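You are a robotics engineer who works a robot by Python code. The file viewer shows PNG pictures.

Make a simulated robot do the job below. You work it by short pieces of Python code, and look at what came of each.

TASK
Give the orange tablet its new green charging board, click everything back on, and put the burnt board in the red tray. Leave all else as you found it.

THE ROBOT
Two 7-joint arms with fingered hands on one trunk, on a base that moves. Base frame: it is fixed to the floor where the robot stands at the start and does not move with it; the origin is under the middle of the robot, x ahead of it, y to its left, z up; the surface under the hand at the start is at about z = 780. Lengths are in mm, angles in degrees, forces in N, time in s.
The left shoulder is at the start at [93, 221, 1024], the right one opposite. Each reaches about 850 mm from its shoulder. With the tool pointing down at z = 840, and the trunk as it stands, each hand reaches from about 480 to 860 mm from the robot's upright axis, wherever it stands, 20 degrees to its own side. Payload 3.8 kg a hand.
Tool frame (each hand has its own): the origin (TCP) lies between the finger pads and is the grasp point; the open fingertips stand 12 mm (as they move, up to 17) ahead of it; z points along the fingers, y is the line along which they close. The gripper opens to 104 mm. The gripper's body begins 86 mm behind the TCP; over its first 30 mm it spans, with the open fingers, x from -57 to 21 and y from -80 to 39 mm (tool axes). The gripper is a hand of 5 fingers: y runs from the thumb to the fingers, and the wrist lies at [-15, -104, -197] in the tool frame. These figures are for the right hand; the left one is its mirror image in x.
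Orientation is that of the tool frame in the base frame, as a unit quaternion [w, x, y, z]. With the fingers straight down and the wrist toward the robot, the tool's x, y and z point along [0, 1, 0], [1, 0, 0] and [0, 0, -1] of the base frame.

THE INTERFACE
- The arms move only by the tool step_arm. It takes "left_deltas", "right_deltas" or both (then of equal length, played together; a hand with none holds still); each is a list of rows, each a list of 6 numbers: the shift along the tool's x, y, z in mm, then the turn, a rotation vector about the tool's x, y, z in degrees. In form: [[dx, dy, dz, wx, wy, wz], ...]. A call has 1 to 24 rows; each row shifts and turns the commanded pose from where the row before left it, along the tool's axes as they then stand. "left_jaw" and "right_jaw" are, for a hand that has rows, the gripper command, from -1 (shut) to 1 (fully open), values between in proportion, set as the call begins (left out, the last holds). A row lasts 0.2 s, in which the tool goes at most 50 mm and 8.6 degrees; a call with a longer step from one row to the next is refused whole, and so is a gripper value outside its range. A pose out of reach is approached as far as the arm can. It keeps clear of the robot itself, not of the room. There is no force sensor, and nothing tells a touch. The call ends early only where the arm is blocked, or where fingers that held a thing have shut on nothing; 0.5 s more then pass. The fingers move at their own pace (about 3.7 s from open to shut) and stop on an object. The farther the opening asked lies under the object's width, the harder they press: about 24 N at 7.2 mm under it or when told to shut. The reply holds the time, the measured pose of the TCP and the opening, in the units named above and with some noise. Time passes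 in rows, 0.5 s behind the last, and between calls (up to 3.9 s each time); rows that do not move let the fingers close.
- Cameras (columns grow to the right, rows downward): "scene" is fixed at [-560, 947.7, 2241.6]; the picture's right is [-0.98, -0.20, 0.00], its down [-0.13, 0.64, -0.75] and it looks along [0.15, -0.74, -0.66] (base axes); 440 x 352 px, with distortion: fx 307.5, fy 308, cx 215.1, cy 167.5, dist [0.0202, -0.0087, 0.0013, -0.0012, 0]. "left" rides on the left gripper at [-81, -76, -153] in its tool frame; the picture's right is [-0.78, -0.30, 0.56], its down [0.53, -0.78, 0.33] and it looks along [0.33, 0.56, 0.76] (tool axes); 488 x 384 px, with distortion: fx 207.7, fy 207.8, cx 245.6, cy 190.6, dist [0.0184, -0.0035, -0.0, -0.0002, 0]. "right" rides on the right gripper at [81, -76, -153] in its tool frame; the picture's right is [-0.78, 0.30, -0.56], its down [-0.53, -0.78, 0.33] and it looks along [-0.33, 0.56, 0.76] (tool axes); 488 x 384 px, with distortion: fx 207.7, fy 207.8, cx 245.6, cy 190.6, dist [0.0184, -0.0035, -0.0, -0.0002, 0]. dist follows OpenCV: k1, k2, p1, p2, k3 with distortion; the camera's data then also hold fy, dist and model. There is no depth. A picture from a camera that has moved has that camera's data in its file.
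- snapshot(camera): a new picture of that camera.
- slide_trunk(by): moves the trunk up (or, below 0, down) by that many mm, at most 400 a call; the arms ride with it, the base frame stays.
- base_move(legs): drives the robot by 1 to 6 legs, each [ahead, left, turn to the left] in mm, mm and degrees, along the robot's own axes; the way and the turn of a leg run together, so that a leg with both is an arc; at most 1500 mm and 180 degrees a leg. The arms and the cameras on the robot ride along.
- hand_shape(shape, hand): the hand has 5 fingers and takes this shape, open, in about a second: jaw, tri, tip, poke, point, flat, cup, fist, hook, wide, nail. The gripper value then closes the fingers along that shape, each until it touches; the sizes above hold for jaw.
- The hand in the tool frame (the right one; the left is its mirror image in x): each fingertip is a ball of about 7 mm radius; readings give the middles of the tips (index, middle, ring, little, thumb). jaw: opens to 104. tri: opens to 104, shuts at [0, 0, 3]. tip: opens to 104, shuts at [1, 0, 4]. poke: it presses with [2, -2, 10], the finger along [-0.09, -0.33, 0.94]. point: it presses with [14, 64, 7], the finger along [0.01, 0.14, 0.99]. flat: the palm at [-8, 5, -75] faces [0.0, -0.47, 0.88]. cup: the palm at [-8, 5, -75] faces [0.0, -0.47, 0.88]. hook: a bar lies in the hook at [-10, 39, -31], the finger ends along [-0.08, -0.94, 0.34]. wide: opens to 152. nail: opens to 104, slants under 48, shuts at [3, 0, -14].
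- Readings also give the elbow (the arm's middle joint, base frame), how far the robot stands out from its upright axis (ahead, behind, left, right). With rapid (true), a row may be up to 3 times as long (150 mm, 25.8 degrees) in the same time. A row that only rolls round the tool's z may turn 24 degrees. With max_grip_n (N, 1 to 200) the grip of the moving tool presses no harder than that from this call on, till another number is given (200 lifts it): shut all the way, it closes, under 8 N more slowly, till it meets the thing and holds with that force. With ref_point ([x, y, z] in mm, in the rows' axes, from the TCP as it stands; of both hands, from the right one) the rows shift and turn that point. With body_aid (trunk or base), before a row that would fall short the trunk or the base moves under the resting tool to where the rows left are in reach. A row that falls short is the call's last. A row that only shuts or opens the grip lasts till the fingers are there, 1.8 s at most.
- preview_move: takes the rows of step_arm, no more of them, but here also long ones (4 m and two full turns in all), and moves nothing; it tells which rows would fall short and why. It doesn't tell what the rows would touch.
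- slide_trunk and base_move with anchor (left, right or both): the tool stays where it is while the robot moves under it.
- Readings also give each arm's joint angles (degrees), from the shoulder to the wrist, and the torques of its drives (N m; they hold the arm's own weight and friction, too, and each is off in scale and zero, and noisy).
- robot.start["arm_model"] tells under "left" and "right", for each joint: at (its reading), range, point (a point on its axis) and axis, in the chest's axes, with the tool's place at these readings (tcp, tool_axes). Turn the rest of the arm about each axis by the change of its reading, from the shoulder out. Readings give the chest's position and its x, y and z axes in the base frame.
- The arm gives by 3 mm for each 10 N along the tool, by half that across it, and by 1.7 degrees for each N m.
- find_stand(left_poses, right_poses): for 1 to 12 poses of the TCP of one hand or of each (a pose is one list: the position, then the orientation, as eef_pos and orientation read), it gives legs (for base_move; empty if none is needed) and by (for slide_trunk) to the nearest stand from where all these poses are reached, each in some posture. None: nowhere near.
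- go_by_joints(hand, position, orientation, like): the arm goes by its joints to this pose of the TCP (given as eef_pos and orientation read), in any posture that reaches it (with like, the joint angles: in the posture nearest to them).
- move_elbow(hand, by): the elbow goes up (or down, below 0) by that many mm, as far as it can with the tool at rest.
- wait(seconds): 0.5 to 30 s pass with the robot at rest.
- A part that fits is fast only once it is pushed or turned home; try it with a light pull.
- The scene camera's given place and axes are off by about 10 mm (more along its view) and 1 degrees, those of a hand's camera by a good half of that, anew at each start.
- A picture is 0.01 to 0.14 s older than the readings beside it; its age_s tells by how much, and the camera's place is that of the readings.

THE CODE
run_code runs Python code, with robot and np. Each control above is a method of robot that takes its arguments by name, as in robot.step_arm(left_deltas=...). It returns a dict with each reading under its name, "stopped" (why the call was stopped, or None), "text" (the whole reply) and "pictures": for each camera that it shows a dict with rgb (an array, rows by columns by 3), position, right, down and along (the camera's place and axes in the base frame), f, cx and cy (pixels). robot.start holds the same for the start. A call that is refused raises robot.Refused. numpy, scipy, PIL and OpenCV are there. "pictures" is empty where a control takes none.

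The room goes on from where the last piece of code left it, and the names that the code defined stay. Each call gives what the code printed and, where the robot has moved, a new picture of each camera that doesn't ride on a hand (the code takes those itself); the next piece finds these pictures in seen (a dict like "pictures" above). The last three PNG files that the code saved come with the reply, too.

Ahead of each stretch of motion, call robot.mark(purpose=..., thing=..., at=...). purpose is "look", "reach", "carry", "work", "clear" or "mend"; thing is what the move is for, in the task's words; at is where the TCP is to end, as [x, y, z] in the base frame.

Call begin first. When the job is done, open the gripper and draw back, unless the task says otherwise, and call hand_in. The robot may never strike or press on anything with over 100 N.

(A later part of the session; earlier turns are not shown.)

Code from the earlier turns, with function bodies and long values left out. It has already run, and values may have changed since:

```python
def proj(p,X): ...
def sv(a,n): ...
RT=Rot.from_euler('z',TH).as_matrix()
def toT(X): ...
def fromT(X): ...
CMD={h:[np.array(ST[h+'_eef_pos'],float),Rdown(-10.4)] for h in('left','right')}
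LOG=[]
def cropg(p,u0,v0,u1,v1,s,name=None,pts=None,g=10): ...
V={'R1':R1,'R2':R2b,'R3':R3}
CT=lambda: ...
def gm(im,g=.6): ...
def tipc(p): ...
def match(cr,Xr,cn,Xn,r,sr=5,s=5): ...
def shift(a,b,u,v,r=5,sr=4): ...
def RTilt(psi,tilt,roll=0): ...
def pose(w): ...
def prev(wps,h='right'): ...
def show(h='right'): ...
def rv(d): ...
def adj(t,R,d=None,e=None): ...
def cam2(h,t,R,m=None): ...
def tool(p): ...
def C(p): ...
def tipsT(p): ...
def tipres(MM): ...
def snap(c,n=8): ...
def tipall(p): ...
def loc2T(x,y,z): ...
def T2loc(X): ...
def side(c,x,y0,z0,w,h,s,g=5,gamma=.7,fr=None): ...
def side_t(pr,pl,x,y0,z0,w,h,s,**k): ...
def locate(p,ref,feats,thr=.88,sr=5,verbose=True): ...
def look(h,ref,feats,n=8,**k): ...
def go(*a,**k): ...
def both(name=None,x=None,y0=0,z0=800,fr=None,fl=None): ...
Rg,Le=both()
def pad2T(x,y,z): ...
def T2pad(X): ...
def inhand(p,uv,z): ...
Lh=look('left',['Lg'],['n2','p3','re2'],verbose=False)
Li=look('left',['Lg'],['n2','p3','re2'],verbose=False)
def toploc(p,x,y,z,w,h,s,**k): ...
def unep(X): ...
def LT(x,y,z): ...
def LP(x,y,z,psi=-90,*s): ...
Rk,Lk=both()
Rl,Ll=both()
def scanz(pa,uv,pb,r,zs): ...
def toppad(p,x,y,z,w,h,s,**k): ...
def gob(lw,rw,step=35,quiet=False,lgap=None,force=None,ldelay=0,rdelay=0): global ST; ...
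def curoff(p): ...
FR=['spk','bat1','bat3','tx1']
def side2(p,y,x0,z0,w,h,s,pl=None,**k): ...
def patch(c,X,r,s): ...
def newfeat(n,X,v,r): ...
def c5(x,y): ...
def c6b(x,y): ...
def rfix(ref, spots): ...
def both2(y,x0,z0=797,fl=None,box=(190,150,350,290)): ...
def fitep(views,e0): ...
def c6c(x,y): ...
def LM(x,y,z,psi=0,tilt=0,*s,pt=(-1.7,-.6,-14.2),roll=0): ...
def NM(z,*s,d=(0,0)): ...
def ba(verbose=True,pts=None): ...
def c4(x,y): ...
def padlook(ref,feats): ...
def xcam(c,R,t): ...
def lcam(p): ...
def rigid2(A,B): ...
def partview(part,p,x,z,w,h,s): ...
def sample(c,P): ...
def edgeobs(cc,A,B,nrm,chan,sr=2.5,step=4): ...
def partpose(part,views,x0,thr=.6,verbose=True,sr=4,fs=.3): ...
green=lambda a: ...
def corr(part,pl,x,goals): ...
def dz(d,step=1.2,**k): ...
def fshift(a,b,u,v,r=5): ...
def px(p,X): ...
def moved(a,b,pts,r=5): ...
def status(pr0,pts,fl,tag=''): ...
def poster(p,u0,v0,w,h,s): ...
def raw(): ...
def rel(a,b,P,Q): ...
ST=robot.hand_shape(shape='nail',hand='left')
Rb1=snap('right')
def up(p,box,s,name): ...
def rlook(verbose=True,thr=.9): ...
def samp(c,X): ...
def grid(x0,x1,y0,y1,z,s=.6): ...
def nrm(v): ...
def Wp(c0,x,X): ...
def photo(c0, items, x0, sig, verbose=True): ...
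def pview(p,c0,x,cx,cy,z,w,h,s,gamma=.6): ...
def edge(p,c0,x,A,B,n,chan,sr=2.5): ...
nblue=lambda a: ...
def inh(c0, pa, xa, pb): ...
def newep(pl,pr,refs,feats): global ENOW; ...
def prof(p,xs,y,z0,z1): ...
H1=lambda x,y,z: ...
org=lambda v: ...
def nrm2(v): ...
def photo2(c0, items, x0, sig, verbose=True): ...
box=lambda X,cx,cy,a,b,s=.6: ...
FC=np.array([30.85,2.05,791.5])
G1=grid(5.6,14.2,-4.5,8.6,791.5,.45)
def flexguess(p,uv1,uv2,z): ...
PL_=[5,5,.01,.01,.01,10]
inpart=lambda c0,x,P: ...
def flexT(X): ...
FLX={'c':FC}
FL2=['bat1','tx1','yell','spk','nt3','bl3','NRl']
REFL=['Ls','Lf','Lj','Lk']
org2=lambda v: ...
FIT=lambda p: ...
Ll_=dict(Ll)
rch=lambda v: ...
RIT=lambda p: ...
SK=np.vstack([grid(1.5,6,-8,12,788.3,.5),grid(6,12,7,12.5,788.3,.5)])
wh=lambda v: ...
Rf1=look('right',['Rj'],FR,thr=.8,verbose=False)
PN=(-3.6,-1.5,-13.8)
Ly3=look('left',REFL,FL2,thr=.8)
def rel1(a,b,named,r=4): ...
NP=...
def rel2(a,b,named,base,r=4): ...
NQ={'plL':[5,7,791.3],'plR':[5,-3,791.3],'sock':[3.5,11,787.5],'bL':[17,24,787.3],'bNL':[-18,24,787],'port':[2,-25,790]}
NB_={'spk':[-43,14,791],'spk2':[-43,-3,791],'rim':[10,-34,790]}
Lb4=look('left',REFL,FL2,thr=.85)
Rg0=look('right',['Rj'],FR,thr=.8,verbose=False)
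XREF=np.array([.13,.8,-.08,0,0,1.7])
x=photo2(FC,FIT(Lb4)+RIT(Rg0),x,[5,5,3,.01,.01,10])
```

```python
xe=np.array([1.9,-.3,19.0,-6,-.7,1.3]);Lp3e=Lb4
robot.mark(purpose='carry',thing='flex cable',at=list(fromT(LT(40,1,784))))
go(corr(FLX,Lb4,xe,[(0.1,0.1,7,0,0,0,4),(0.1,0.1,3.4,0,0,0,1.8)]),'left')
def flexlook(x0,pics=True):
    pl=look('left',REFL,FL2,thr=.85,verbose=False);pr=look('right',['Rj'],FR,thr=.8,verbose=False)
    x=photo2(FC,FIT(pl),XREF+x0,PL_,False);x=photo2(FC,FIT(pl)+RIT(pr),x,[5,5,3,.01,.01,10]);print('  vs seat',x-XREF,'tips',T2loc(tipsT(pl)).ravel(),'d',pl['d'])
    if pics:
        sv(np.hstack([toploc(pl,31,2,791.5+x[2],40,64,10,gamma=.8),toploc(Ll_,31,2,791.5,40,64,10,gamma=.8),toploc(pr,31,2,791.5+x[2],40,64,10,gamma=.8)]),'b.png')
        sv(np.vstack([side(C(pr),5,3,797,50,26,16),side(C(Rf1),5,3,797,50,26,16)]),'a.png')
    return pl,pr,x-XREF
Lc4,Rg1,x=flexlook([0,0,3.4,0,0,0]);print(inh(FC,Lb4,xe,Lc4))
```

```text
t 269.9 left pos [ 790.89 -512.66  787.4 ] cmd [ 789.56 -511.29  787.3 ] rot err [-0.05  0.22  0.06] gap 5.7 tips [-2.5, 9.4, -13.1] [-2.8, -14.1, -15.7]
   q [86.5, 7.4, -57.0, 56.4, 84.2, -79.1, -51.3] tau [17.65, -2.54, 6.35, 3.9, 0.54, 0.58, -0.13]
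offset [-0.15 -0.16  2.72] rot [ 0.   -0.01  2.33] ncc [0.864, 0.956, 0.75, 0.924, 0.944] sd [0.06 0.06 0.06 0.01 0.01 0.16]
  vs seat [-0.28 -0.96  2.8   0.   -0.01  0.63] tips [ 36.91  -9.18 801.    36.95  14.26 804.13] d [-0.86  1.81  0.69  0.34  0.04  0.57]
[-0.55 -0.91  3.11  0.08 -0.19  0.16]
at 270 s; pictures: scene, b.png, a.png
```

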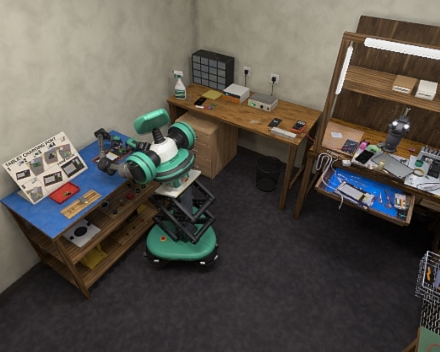

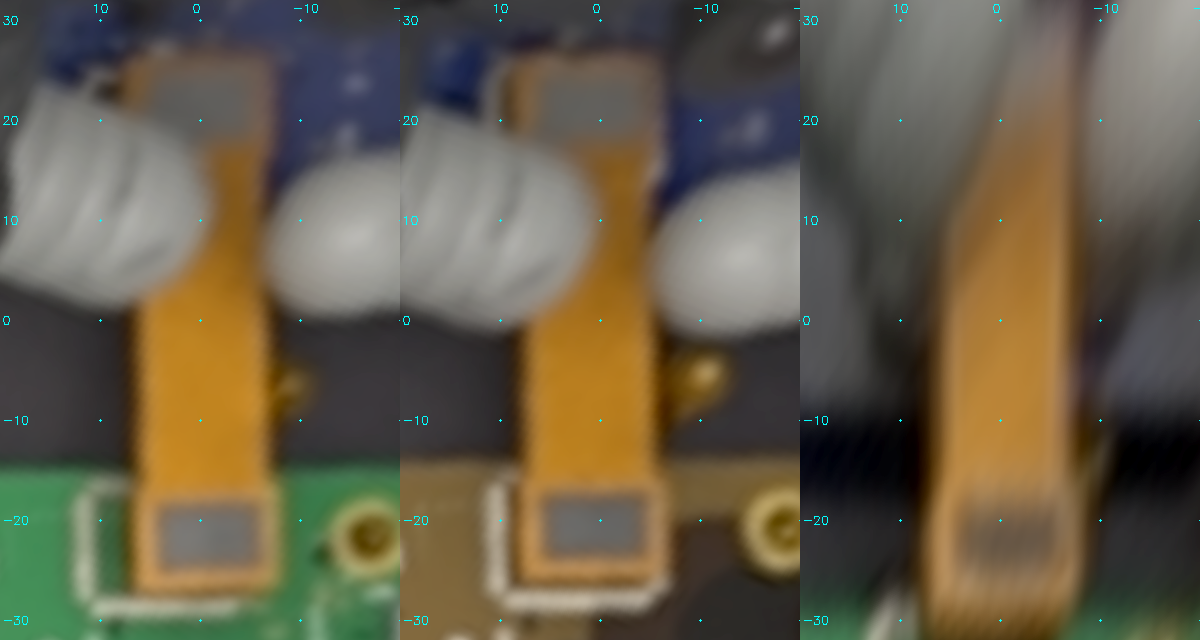

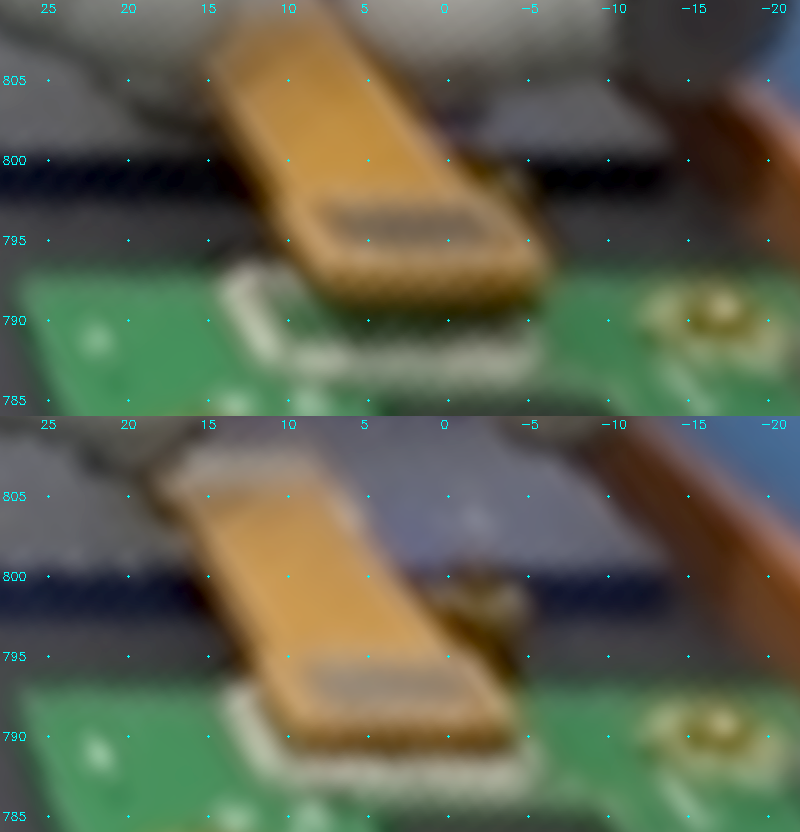

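```python
go(corr(FLX,Lc4,np.array([-.4,-1.1,2.9,0,0,.7]),[(0,0,2.3,0,0,0,1.5),(0,0,1.3,0,0,0,1)]),'left')
Ld4,Rg2,x=flexlook([0,0,1.3,0,0,0]);print(inh(FC,Lb4,xe,Ld4))
```

```text
t 270.6 left pos [ 791.2 -510.8  785.6] cmd [ 789.95 -510.29  785.7 ] rot err [-0.06  0.21 -0.3 ] gap 4.8 tips [-3.6, 8.3, -12.1] [-3.2, -12.3, -14.5]
   q [86.5, 7.4, -56.9, 55.9, 84.4, -79.3, -52.2] tau [17.88, -1.67, 6.2, 3.94, 0.47, 0.36, -0.08]
offset [0.51 1.19 1.5 ] rot [ 0.   -0.    1.74] ncc [0.829, 0.952, 0.753, 0.881, 0.951] sd [0.06 0.06 0.06 0.01 0.01 0.15]
  vs seat [ 0.38  0.39  1.58  0.   -0.    0.04] tips [ 36.5   -6.82 798.47  37.46  13.71 801.26] d [-0.41  1.09  0.9   0.16  0.08  0.17]
[ 0.24  0.37  1.53 -0.11 -0.13 -0.57]
at 271 s; pictures: scene, b.png, a.png
```

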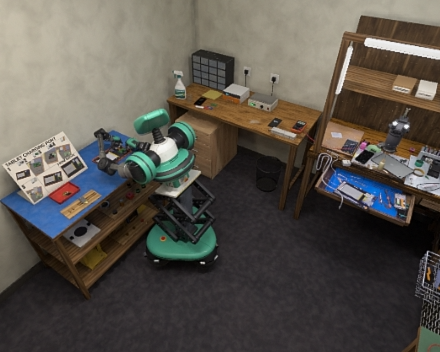

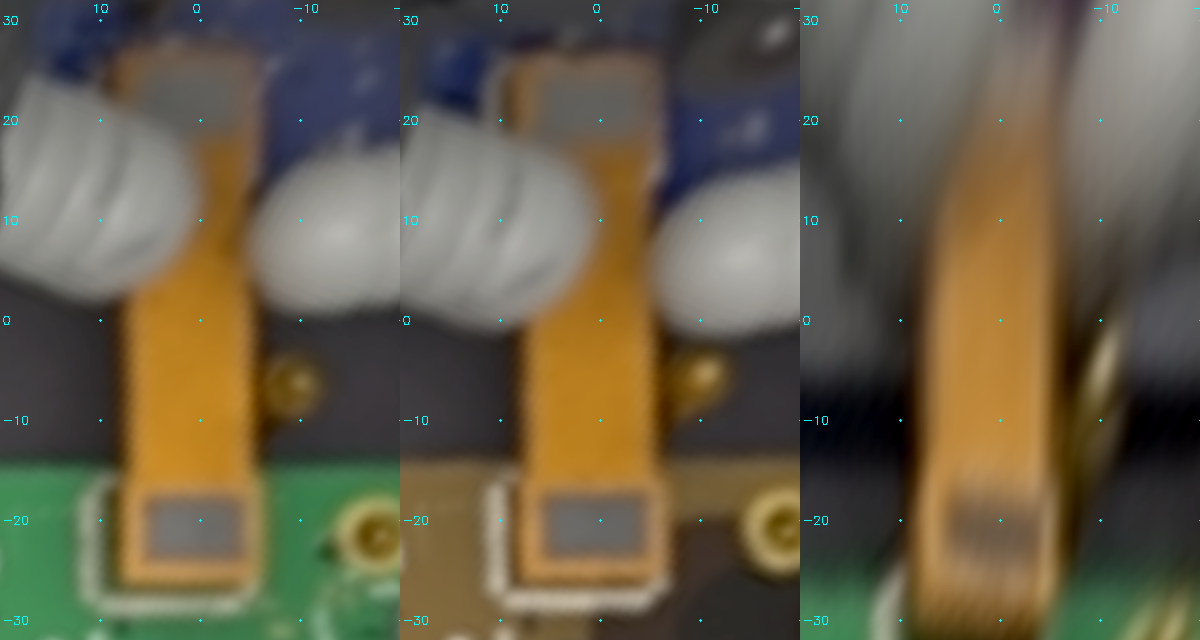

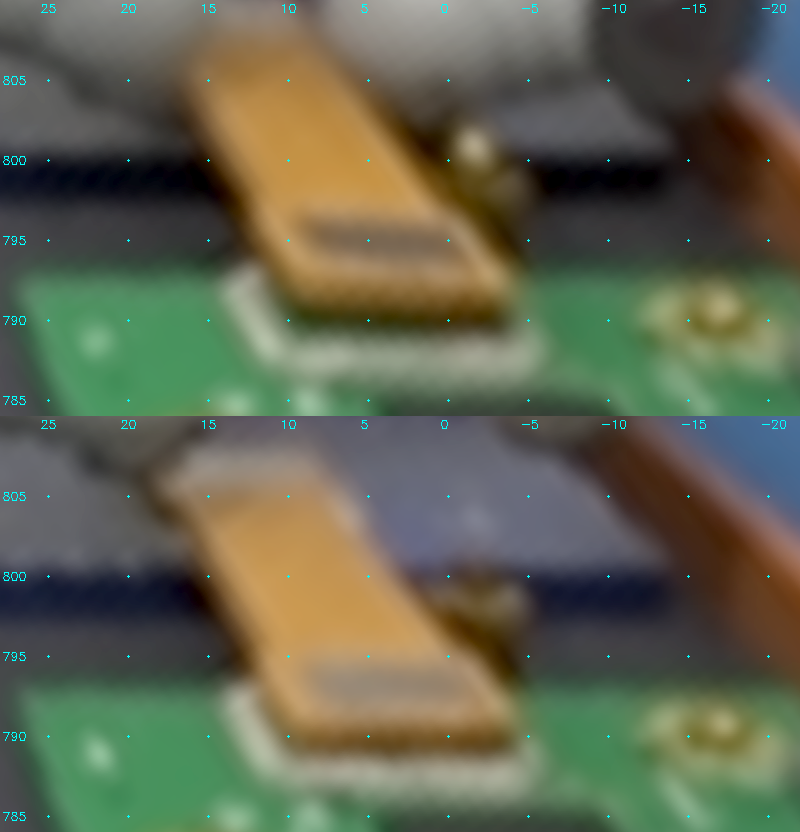

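```python
Rl_=RT.T@CMD['left'][1]
go([(toT(CMD['left'][0])+[-.15,-.25,-1.1],Rl_)],'left',step=.6)
Le4,Rg3,x=flexlook([0,0,.6,0,0,0],False)
if abs(x[0])<.8 and abs(x[1])<.8:
    robot.mark(purpose='clear',thing='flex cable',at=list(CMD['left'][0]+[0,0,7]))
    dz(0,gap=16,hold=1)
    Lf4,Rg4,x=flexlook([0,0,.5,0,0,0])
    sv(np.vstack([side(C(p_),5,3,797,50,26,16) for p_ in (Rg3,Rg4,Rf1)]),'a.png')
    print(rel2(Rf1,Rg3,NQ,NB_));print(rel2(Rf1,Rg4,NQ,NB_))
else: flexlook(x)
```

```text
t 271.3 left pos [ 790.85 -512.03  785.2 ] cmd [ 789.8  -510.54  784.6 ] rot err [-0.14  0.35 -0.3 ] gap 4.7 tips [-3.6, 8.3, -12.1] [-2.6, -13.2, -15.5]
   q [86.3, 7.3, -56.9, 56.0, 84.2, -79.2, -52.1] tau [17.09, -1.54, 6.04, 4.22, 0.55, 0.39, -0.05]
offset [0.01 0.96 1.04] rot [ 0.   -0.    0.72] ncc [0.804, 0.944, 0.706, 0.82, 0.944] sd [0.06 0.06 0.06 0.01 0.01 0.15]
  vs seat [-0.12  0.16  1.12  0.   -0.   -0.98] tips [ 35.94  -7.35 797.69  37.51  14.05 801.51] d [-0.58  1.81  0.53  0.3   0.08  0.25]
t 272.9 left pos [ 790.85 -512.03  785.1 ] cmd [ 789.8  -510.54  784.6 ] rot err [-0.14  0.35 -0.3 ] gap 16.3 tips [-2.5, 16.3, -13.2] [-2.9, -16.0, -15.0]
   q [86.3, 7.4, -56.9, 56.0, 84.2, -79.2, -52.1] tau [17.86, -1.72, 6.3, 4.08, 0.57, 0.49, -0.08]
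offset [0.15 0.95 1.01] rot [ 0.   -0.    2.44] ncc [0.868, 0.967, 0.77, 0.957, 0.923] sd [0.06 0.06 0.06 0.01 0.01 0.17]
  vs seat [ 0.02  0.15  1.09  0.   -0.    0.74] tips [ 36.72 -15.38 798.58  37.16  16.88 801.03] d [-0.71  1.82  0.59  0.3   0.08  0.21]
plL(-0.72  0.24?) plR( 0.12  0.16 ) sock( 0.09 -0.11?) bL( 0.02 -0.36 ) bNL(-0.12 -0.44 ) port( 0.02 -0.22 ) spk(-0.07  0.01 ) spk2( 0.00  0.00 ) rim( 0.02 -0.01 )
plL(-0.59  0.21 ) plR(-1.08  0.41 ) sock( 0.05 -0.20?) bL(-0.06 -0.46 ) bNL(-0.09 -0.45 ) port(-0.17 -0.37 ) spk(-0.07  0.00 ) spk2( 0.00  0.01 ) rim( 0.02 -0.15 )
at 273 s; pictures: scene, b.png, a.png
```

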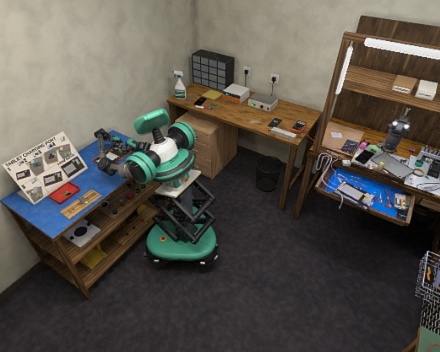

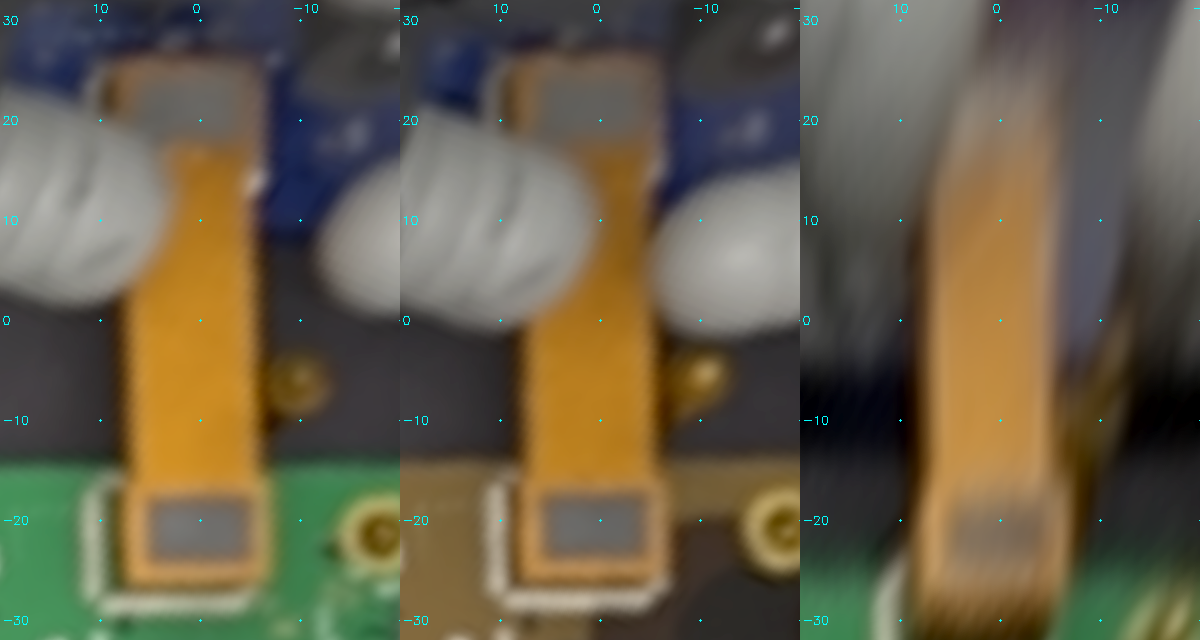

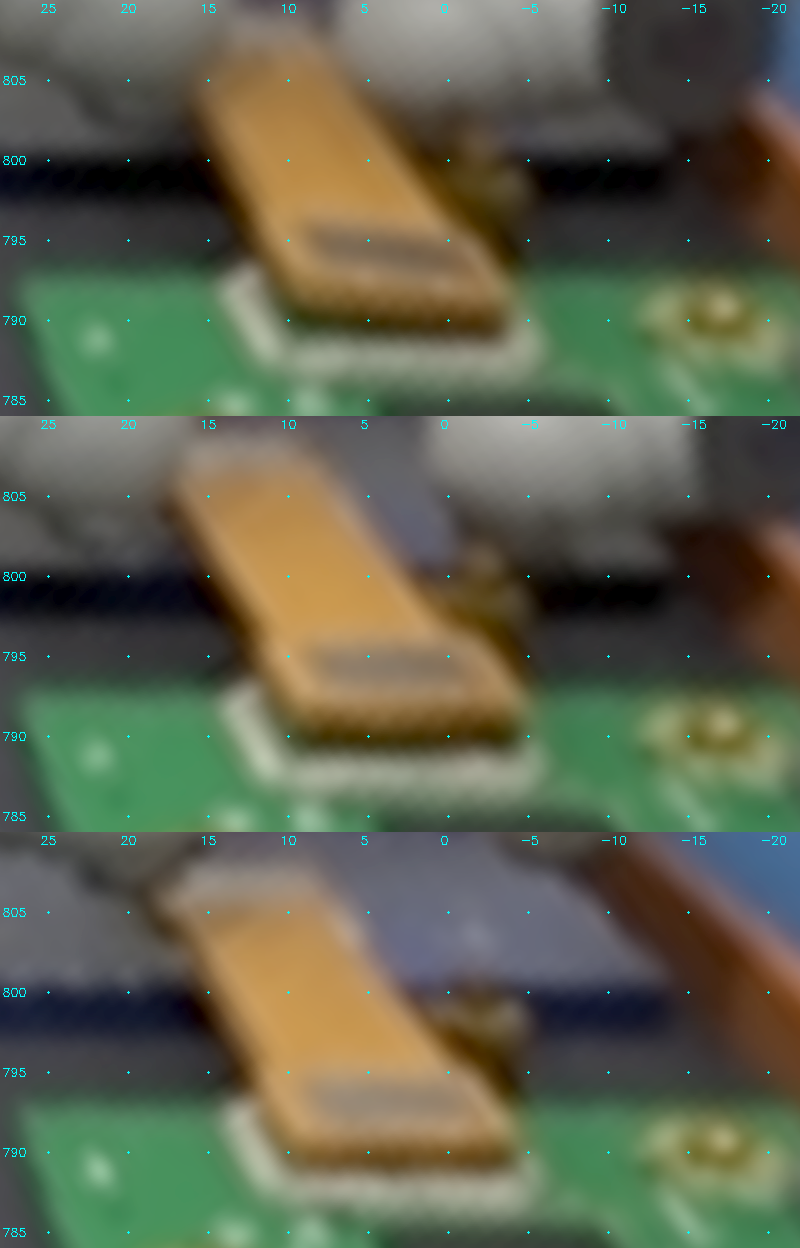

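```python
def relx(a,b,named,base,r=4):
    c=lcam(a);D={}
    for n,X in {**named,**base}.items():
        Xt=loc2T(*X);u,q=match(C(a),Xt,C(b),Xt,r,4)
        if u is None: D[n]=(np.full(2,np.nan),0);continue
        cb=lcam(b);u0,ux,uz=proj(cb,[X,np.array(X)+[1,0,0],np.array(X)+[0,0,1]]);D[n]=(np.linalg.inv(np.c_[ux-u0,uz-u0])@(u-u0),q)
    ok=[D[n][0] for n in base if D[n][1]>.85];b0=np.median(ok,0) if ok else 0
    return ' '.join('%s(%5.2f %5.2f%s)'%(n,*(D[n][0]-b0),' ' if D[n][1]>.85 else '?') for n in D)
BN={'chip':[-6,-5,788.3],'port':[1,-23,790],'r1':[-7.8,17.6,787.3],'wc':[-12,-16,787.5],'sk':[5,-4,788]};CN={'n1':[-7,-34.5,786],'n2':[9.5,-34.5,785],'c':[-69,-34,790]}
for n in ('Rb1','Rb2','Rb7','Rb8','Rc3','Rc4','Rc5','Rc6','Rc7','Rd0','Rd1','Rd2','Rd3','Rd4','Rd8','Re3'):
    print(n,relx(Rb1,globals()[n],BN,CN))
ims=[]
for p_ in (Ll_,V['Lk'],Ly3,Lf4,Lb4):
    ims.append(np.vstack([toploc(p_,-7.8,17.6,787.3,12,12,20,grid=0),toploc(p_,11.4,-19.7,787.3,12,12,20,grid=0),toploc(p_,25.3,-7.8,791.3,12,12,20,grid=0)]))
sv(np.hstack(ims),'a.png')
```

```text
Rb1 chip(-0.01 -0.00 ) port(-0.00  0.00 ) r1(-0.00  0.00 ) wc(-0.00  0.00 ) sk( 0.00  0.00 ) n1( 0.00  0.00 ) n2(-0.00  0.00 ) c( 0.00 -0.00 )
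Rb2 chip(-0.92  0.06 ) port(-1.07  0.30 ) r1(-0.48 -0.25 ) wc(-0.84 -0.01 ) sk(-0.95 -0.07 ) n1(-0.02 -0.01 ) n2( 0.14  0.08 ) c( 0.00  0.00 )
Rb7 chip(-1.01  0.02 ) port(-0.96  0.08 ) r1(-0.52 -0.31 ) wc(-0.95 -0.13 ) sk(-1.01 -0.01 ) n1( 0.01 -0.31 ) n2( 0.00  0.15 ) c(-0.18  0.00 )
Rb8 chip(-0.89 -0.12 ) port(-1.38 -0.06 ) r1(-0.12 -0.56?) wc(-0.89  0.01 ) sk(-0.78 -0.34 ) n1( 0.09 -0.23 ) n2( 0.00  0.45 ) c(-0.07  0.00 )
Rc3 chip(-0.73  0.02 ) port(-0.64  0.43 ) r1(-0.30  0.10 ) wc(-0.59  0.04 ) sk(-0.91  0.11 ) n1( 0.22 -0.03 ) n2( 0.00  0.07 ) c(-0.03  0.00 )
Rc4 chip(-0.84  0.08 ) port(-1.09  0.33 ) r1( 2.20  0.49?) wc(-0.93  0.04 ) sk(-0.99  0.05 ) n1( 0.08 -0.00 ) n2( 0.00  0.11 ) c(-0.13  0.00 )
Rc5 chip(-0.49 -0.25?) port(-0.60 -0.42 ) r1(  nan   nan?) wc(-0.35  0.03 ) sk(  nan   nan?) n1( 0.05  0.22 ) n2( 0.00  0.00 ) c(-0.22 -0.05 )
Rc6 chip(-0.13  0.11 ) port(-0.40  0.13 ) r1(-0.04 -0.04 ) wc(-0.16  0.10 ) sk(-0.18  0.15 ) n1( 0.10  0.00 ) n2( 0.00  0.12 ) c(-0.05 -0.21 )
Rc7 chip( 0.12 -0.01 ) port(-0.33 -0.02 ) r1( 0.26 -0.19 ) wc( 0.06 -0.01 ) sk(-0.04  0.05 ) n1( 0.20  1.04 ) n2(-0.08  0.00 ) c( 0.00 -0.27 )
Rd0 chip(-0.59 -0.32?) port(-0.70  0.34 ) r1(  nan   nan?) wc(-0.15  0.17 ) sk(-0.15  0.60 ) n1( 0.00 -0.21 ) n2( 0.08  0.00 ) c(-0.10  0.02 )
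Rd1 chip(-0.82  0.12 ) port(-0.67  0.12 ) r1(-0.15 -0.07?) wc(-0.30  0.21 ) sk(-0.02  0.58 ) n1( 0.00 -0.46 ) n2( 0.04  0.16 ) c(-0.18  0.00 )
Rd2 chip(-0.79  0.17 ) port(-0.60  0.23 ) r1( 0.04  0.16?) wc(-0.19  0.36 ) sk( 0.12  0.67 ) n1( 0.00  0.00 ) n2( 0.30  0.31 ) c(-0.11 -0.01 )
Rd3 chip(-0.61  0.11 ) port(-0.63  0.21 ) r1( 0.29  0.18?) wc(-0.30  0.31 ) sk( 0.24  0.42 ) n1( 0.00  0.00 ) n2( 0.37  0.30 ) c(-0.26 -0.03 )
Rd4 chip(-0.67  0.07 ) port(-0.56  0.19 ) r1( 0.58 -0.01?) wc(-0.23  0.34 ) sk( 0.56  0.41 ) n1( 0.00  0.00 ) n2( 0.13  0.11 ) c(-0.24 -0.00 )
Rd8 chip(-0.39  0.08 ) port(-0.61  0.17 ) r1( 0.84 -0.43?) wc(-0.16  0.18 ) sk( 0.14  0.65 ) n1( 0.00 -0.32 ) n2( 0.17  2.23 ) c(-0.23  0.00 )
Re3 chip(-1.00  0.21?) port(-0.53  0.47 ) r1( 0.89 -0.10?) wc(-0.33  0.41 ) sk( 0.14  0.73 ) n1( 0.00  0.00 ) n2( 0.30 -0.08 ) c(-0.26  0.08 )
at 273 s; pictures: a.png
```

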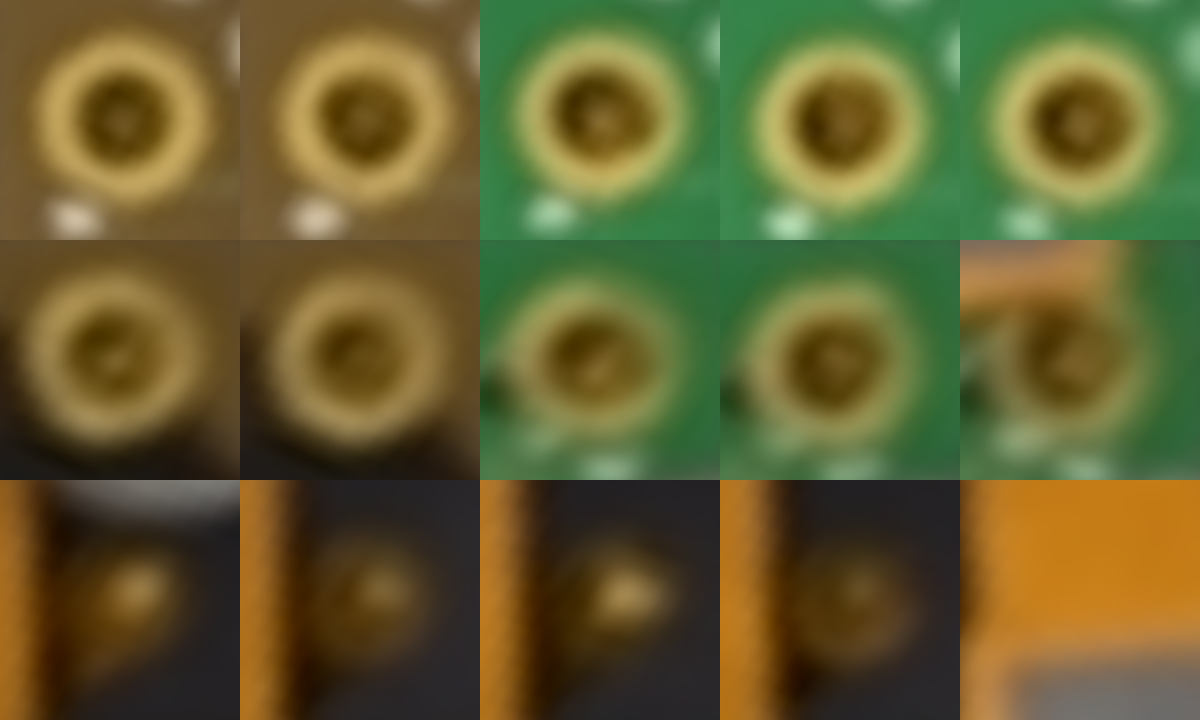

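```python
OFF=np.array([.4,0,.8])
c=toT(CMD['left'][0])
w=LM(36.5,2.3,805,-90,6,2,pt=PN);print(c,w[0]);assert np.linalg.norm(w[0]-c)<9
robot.mark(purpose='work',thing='flex cable (press home)',at=list(fromT(w[0]-[0,0,6])))
go([w],'left',ang=2.4,quiet=True)
dz(0,jaw=-1,force=5,hold=2,quiet=True)
Lg4,Rg5,x=flexlook([0,0,1.1,0,0,0],False);m=T2loc(tipsT(Lg4)).mean(0);print(m,ST['left_finger_gap'])
assert np.abs(m-[36.5,2.3,805]).max()<3 and ST['left_finger_gap']<3
c=toT(CMD['left'][0])+(np.array([36.3,2.2,805])-m)*[.7,.7,1];Rl_=RT.T@CMD['left'][1]
go([(c-[0,0,3],Rl_,1.6),(c-[0,0,12],Rl_,1.8)],'left',hold=1)
Lh4,Rg6,x=flexlook([0,0,0,0,0,0],False)
sv(np.vstack([side(C(p_),5,3,797,50,26,16) for p_ in (Rg5,Rg6,Rf1)]),'a.png')
```

```text
[ 789.8  -510.54  784.6 ] [ 790.33 -511.96  790.63]
offset [-0.48  1.05  1.25] rot [0.   0.01 1.87] ncc [0.841, 0.952, 0.314, 0.971, 0.929] sd [0.06 0.07 0.06 0.01 0.01 0.17]
  vs seat [-0.61  0.25  1.33  0.    0.01  0.17] tips [ 36.54  -2.6  806.12  37.51   9.66 805.09] d [-1.3   0.62 -0.42  0.09  0.04  0.31]
[ 37.02   3.53 805.6 ] 0.0
t 277.6 left pos [ 790.24 -512.93  783.3 ] cmd [ 789.82 -512.89  778.03] rot err [0.02 0.46 0.1 ] gap 0.0 tips [-4.8, 3.4, -14.9] [-1.4, -8.8, -16.6]
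   q [81.9, 10.5, -53.5, 60.9, 85.9, -75.0, -52.7] tau [12.07, -2.0, 2.82, 2.83, 0.05, -0.03, -0.1]
offset [-0.23  1.15  0.12] rot [0.   0.01 2.39] ncc [0.827, 0.741, 0.585, 0.959, 0.921] sd [0.06 0.06 0.05 0.01 0.01 0.18]
  vs seat [-0.36  0.35  0.2   0.    0.01  0.69] tips [ 33.96  -2.53 798.89  37.32   9.79 799.33] d [-0.77  0.91  0.44  0.04  0.14  0.26]
at 278 s; pictures: scene, a.png
```

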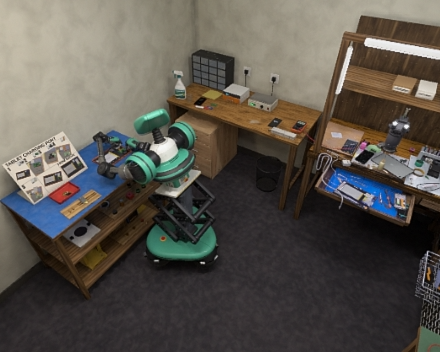

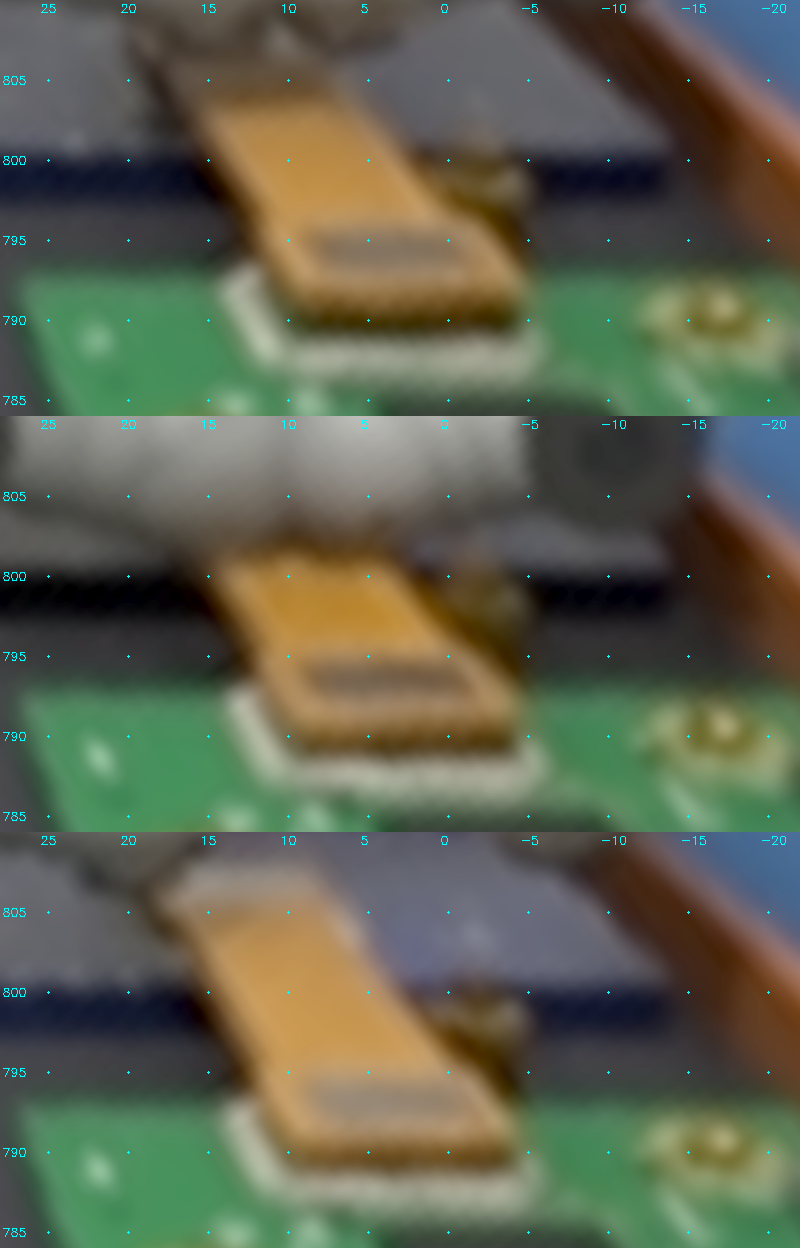

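```python
robot.mark(purpose='clear',thing='flex cable',at=list(fromT(c+[-3,14,24])))
go([(c-[0,0,4],Rl_,4),(c+[0,0,6],Rl_,10),(c+[-3,14,24],RTilt(-94,3),12)],'left',quiet=True)
Li4,Rg7,x=flexlook([0,0,0,0,0,0],False)
print(rel2(Rf1,Rg7,NQ,NB_))
sv(np.vstack([side(C(p_),5,3,797,50,26,16) for p_ in (Rg7,Rf1,V['Rj'])]),'a.png')
sv(np.hstack([toploc(Li4,31,2,791.5,40,64,10,gamma=.8),toploc(V['Lj'],31,2,791.5,40,64,10,gamma=.8)]),'b.png')
```

```text
offset [-0.15  0.72 -0.  ] rot [0.   0.   1.15] ncc [0.799, 0.957, 0.376, 0.844, 0.927] sd [0.06 0.07 0.06 0.01 0.01 0.18]
  vs seat [-0.28 -0.08  0.08  0.    0.   -0.55] tips [ 32.06   8.25 829.96  35.11  19.97 829.84] d [-0.8  -0.22 -0.21  0.08  0.08  0.27]
plL(-0.27 -0.22 ) plR(-0.06 -0.02 ) sock(-0.18 -0.23 ) bL(-0.24 -0.22 ) bNL(-0.16 -0.19 ) port(-0.12  0.01 ) spk(-0.01  0.00 ) spk2( 0.04 -0.00 ) rim( 0.00  0.04 )
at 279 s; pictures: scene, a.png, b.png
```

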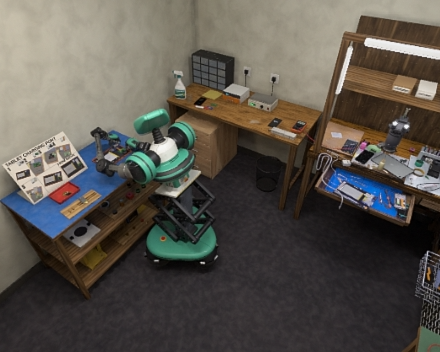

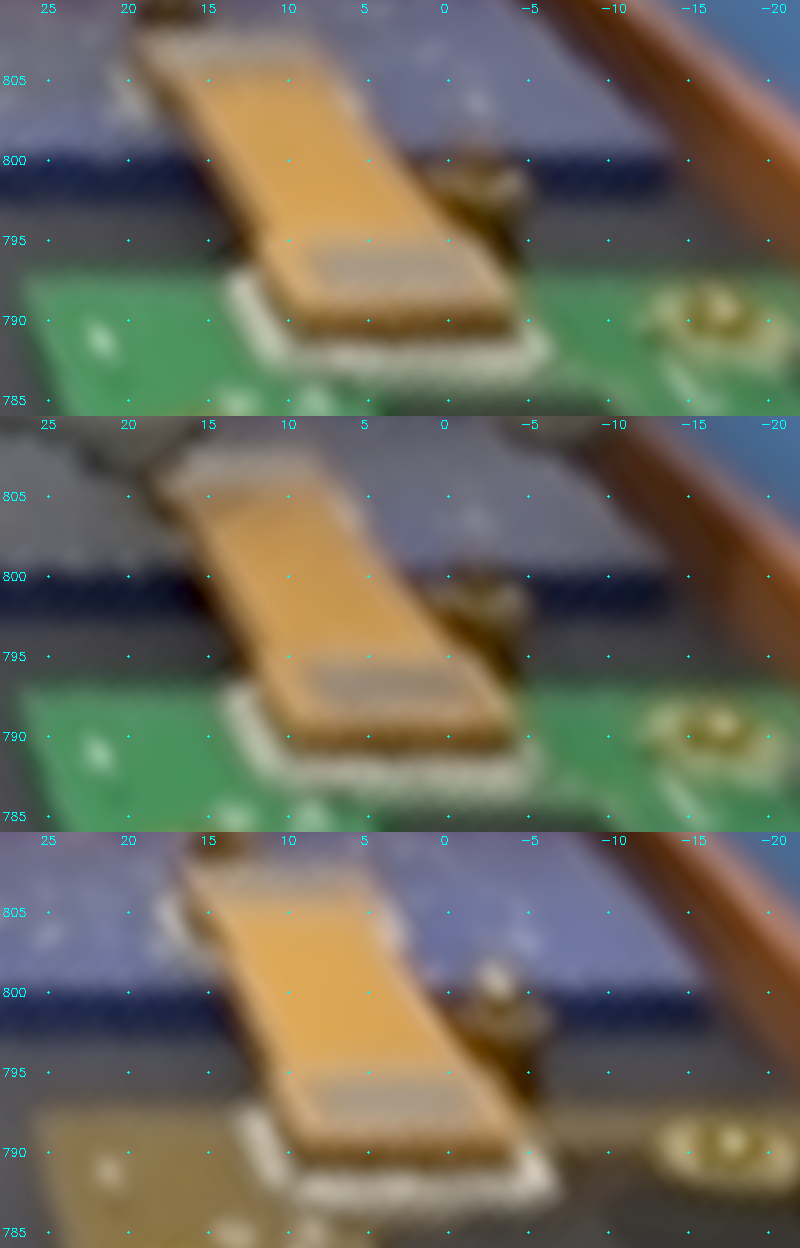

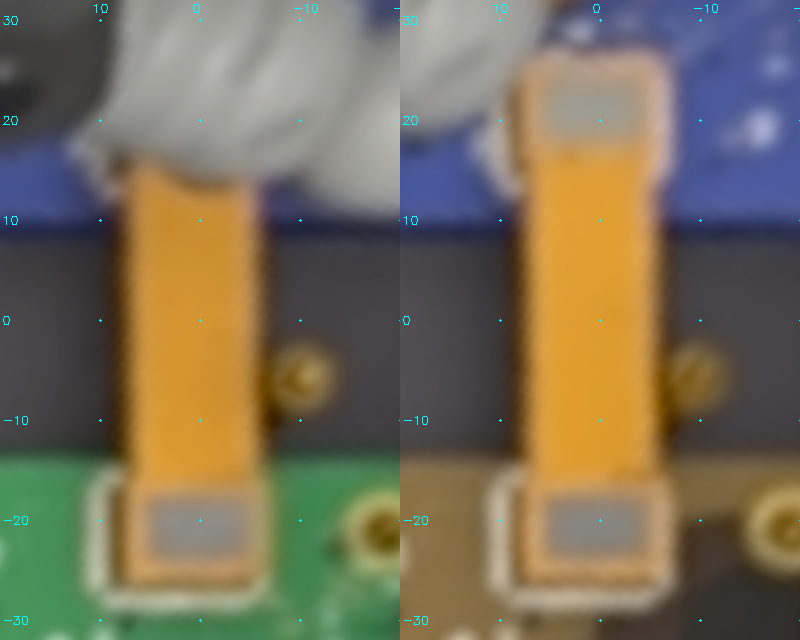

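```python
robot.mark(purpose='reach',thing='cover plate',at=list(fromT(pad2T(2,20,790))))
w=[(pad2T(14,-14,824),-92.6),(pad2T(2,20,802),-92.6,14)]
prev(w,'left')
go(w,'left',gap=38,force=10)
Lj4=padlook(['Li','Lg'],['plab','ph1','p3','re2'])
Rg8=look('right',['Rj'],FR,thr=.8)
for n in ('Le','Lf','Lh','Li'):
    p_=globals()[n];print(n,p_['ep'],p_.get('d'),tool(p_)[0],T2loc(tipsT(p_)).ravel(),p_['st']['left_finger_gap'],p_['st']['left_joint torques'])
sv(np.vstack([np.hstack([gm(cropg(Lj4,190,160,310,290,5),.75),gm(cropg(Li,190,160,310,290,5),.75)]),np.hstack([gm(cropg(Le,190,160,310,290,5),.75),gm(cropg(Lh,190,160,310,290,5),.75)])]),'a.png')
sv(np.hstack([toploc(p_,37.5,2,792.2,44,80,9,gamma=.9) for p_ in (V['Ld'],V['R4'],V['Rf'])]),'b.png')
sv(np.vstack([side(C(p_),2,3,797,60,30,16) for p_ in (V['Rf'],Rg,Rg8)]),'c.png')
```

```text
every row is in reach
t 283.9 left pos [567.14  -5.92 803.4 ] cmd [564.91  -5.11 802.  ] rot err [-0.04  0.36  0.08] gap 37.5 tips [-2.4, 27.1, -14.3] [-1.0, -26.9, -14.7]
   q [46.1, 100.1, -40.5, 93.7, 135.2, -84.1, -101.8] tau [6.67, 10.75, 8.31, -0.8, 0.64, -0.16, -0.04]
tcp [566.24  -5.59 804.15] tcp-cmd [ 1.34 -0.48  2.15] d [-0.89  0.33  0.75 -0.02  0.02 -0.09] tips [562.45 -32.52 818.46 566.46  21.35 818.81] mid [564.45  -5.59 818.64]
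right loc ['spk', 'bat1', 'bat3', 'tx1'] rms 0.02 d [-0.88  1.08 -0.03  0.02 -0.01  0.23] 
    tcp [-21.84 -34.77 797.97] tcp-cmd [ 4.64 10.18  4.52] rot [-0.1  -0.37 -4.68] tips [-16.65 -32.34 796.84 -51.1  -28.39 826.44]
Le 2 [ 0.3   1.91  0.77  0.31 -0.02  0.39] [ 801.13 -505.22  785.17] [ 39.45 -17.22 797.72  38.55  24.65 799.53] 25.1 [17.25, -1.3, 5.53, 3.11, 0.48, -0.1, -0.06]
Lf 3 [-0.59  1.01  0.79  0.05  0.02  0.03] [ 799.92 -506.11  795.79] [ 37.72 -17.22 808.14  37.85  24.56 810.96] 24.1 [18.42, -2.14, 6.32, 3.3, 0.64, 0.4, -0.11]
Lh 2 [-0.33 -0.4   0.15 -0.08  0.03  0.06] [563.6   -6.67 790.05] [-232.56  463.04  802.81 -232.51  506.15  805.19] 25.6 [3.27, 9.18, 5.35, -0.5, -0.13, -0.1, -0.16]
Li 2 [-0.31 -0.    0.02 -0.    0.01  0.01] [563.1   -6.06 790.12] [-232.27  459.03  804.06 -233.35  509.72  805.77] 36.5 [6.17, 10.01, 8.13, -0.52, 0.68, -0.06, -0.08]
at 284 s; pictures: scene, a.png, b.png, c.png
```

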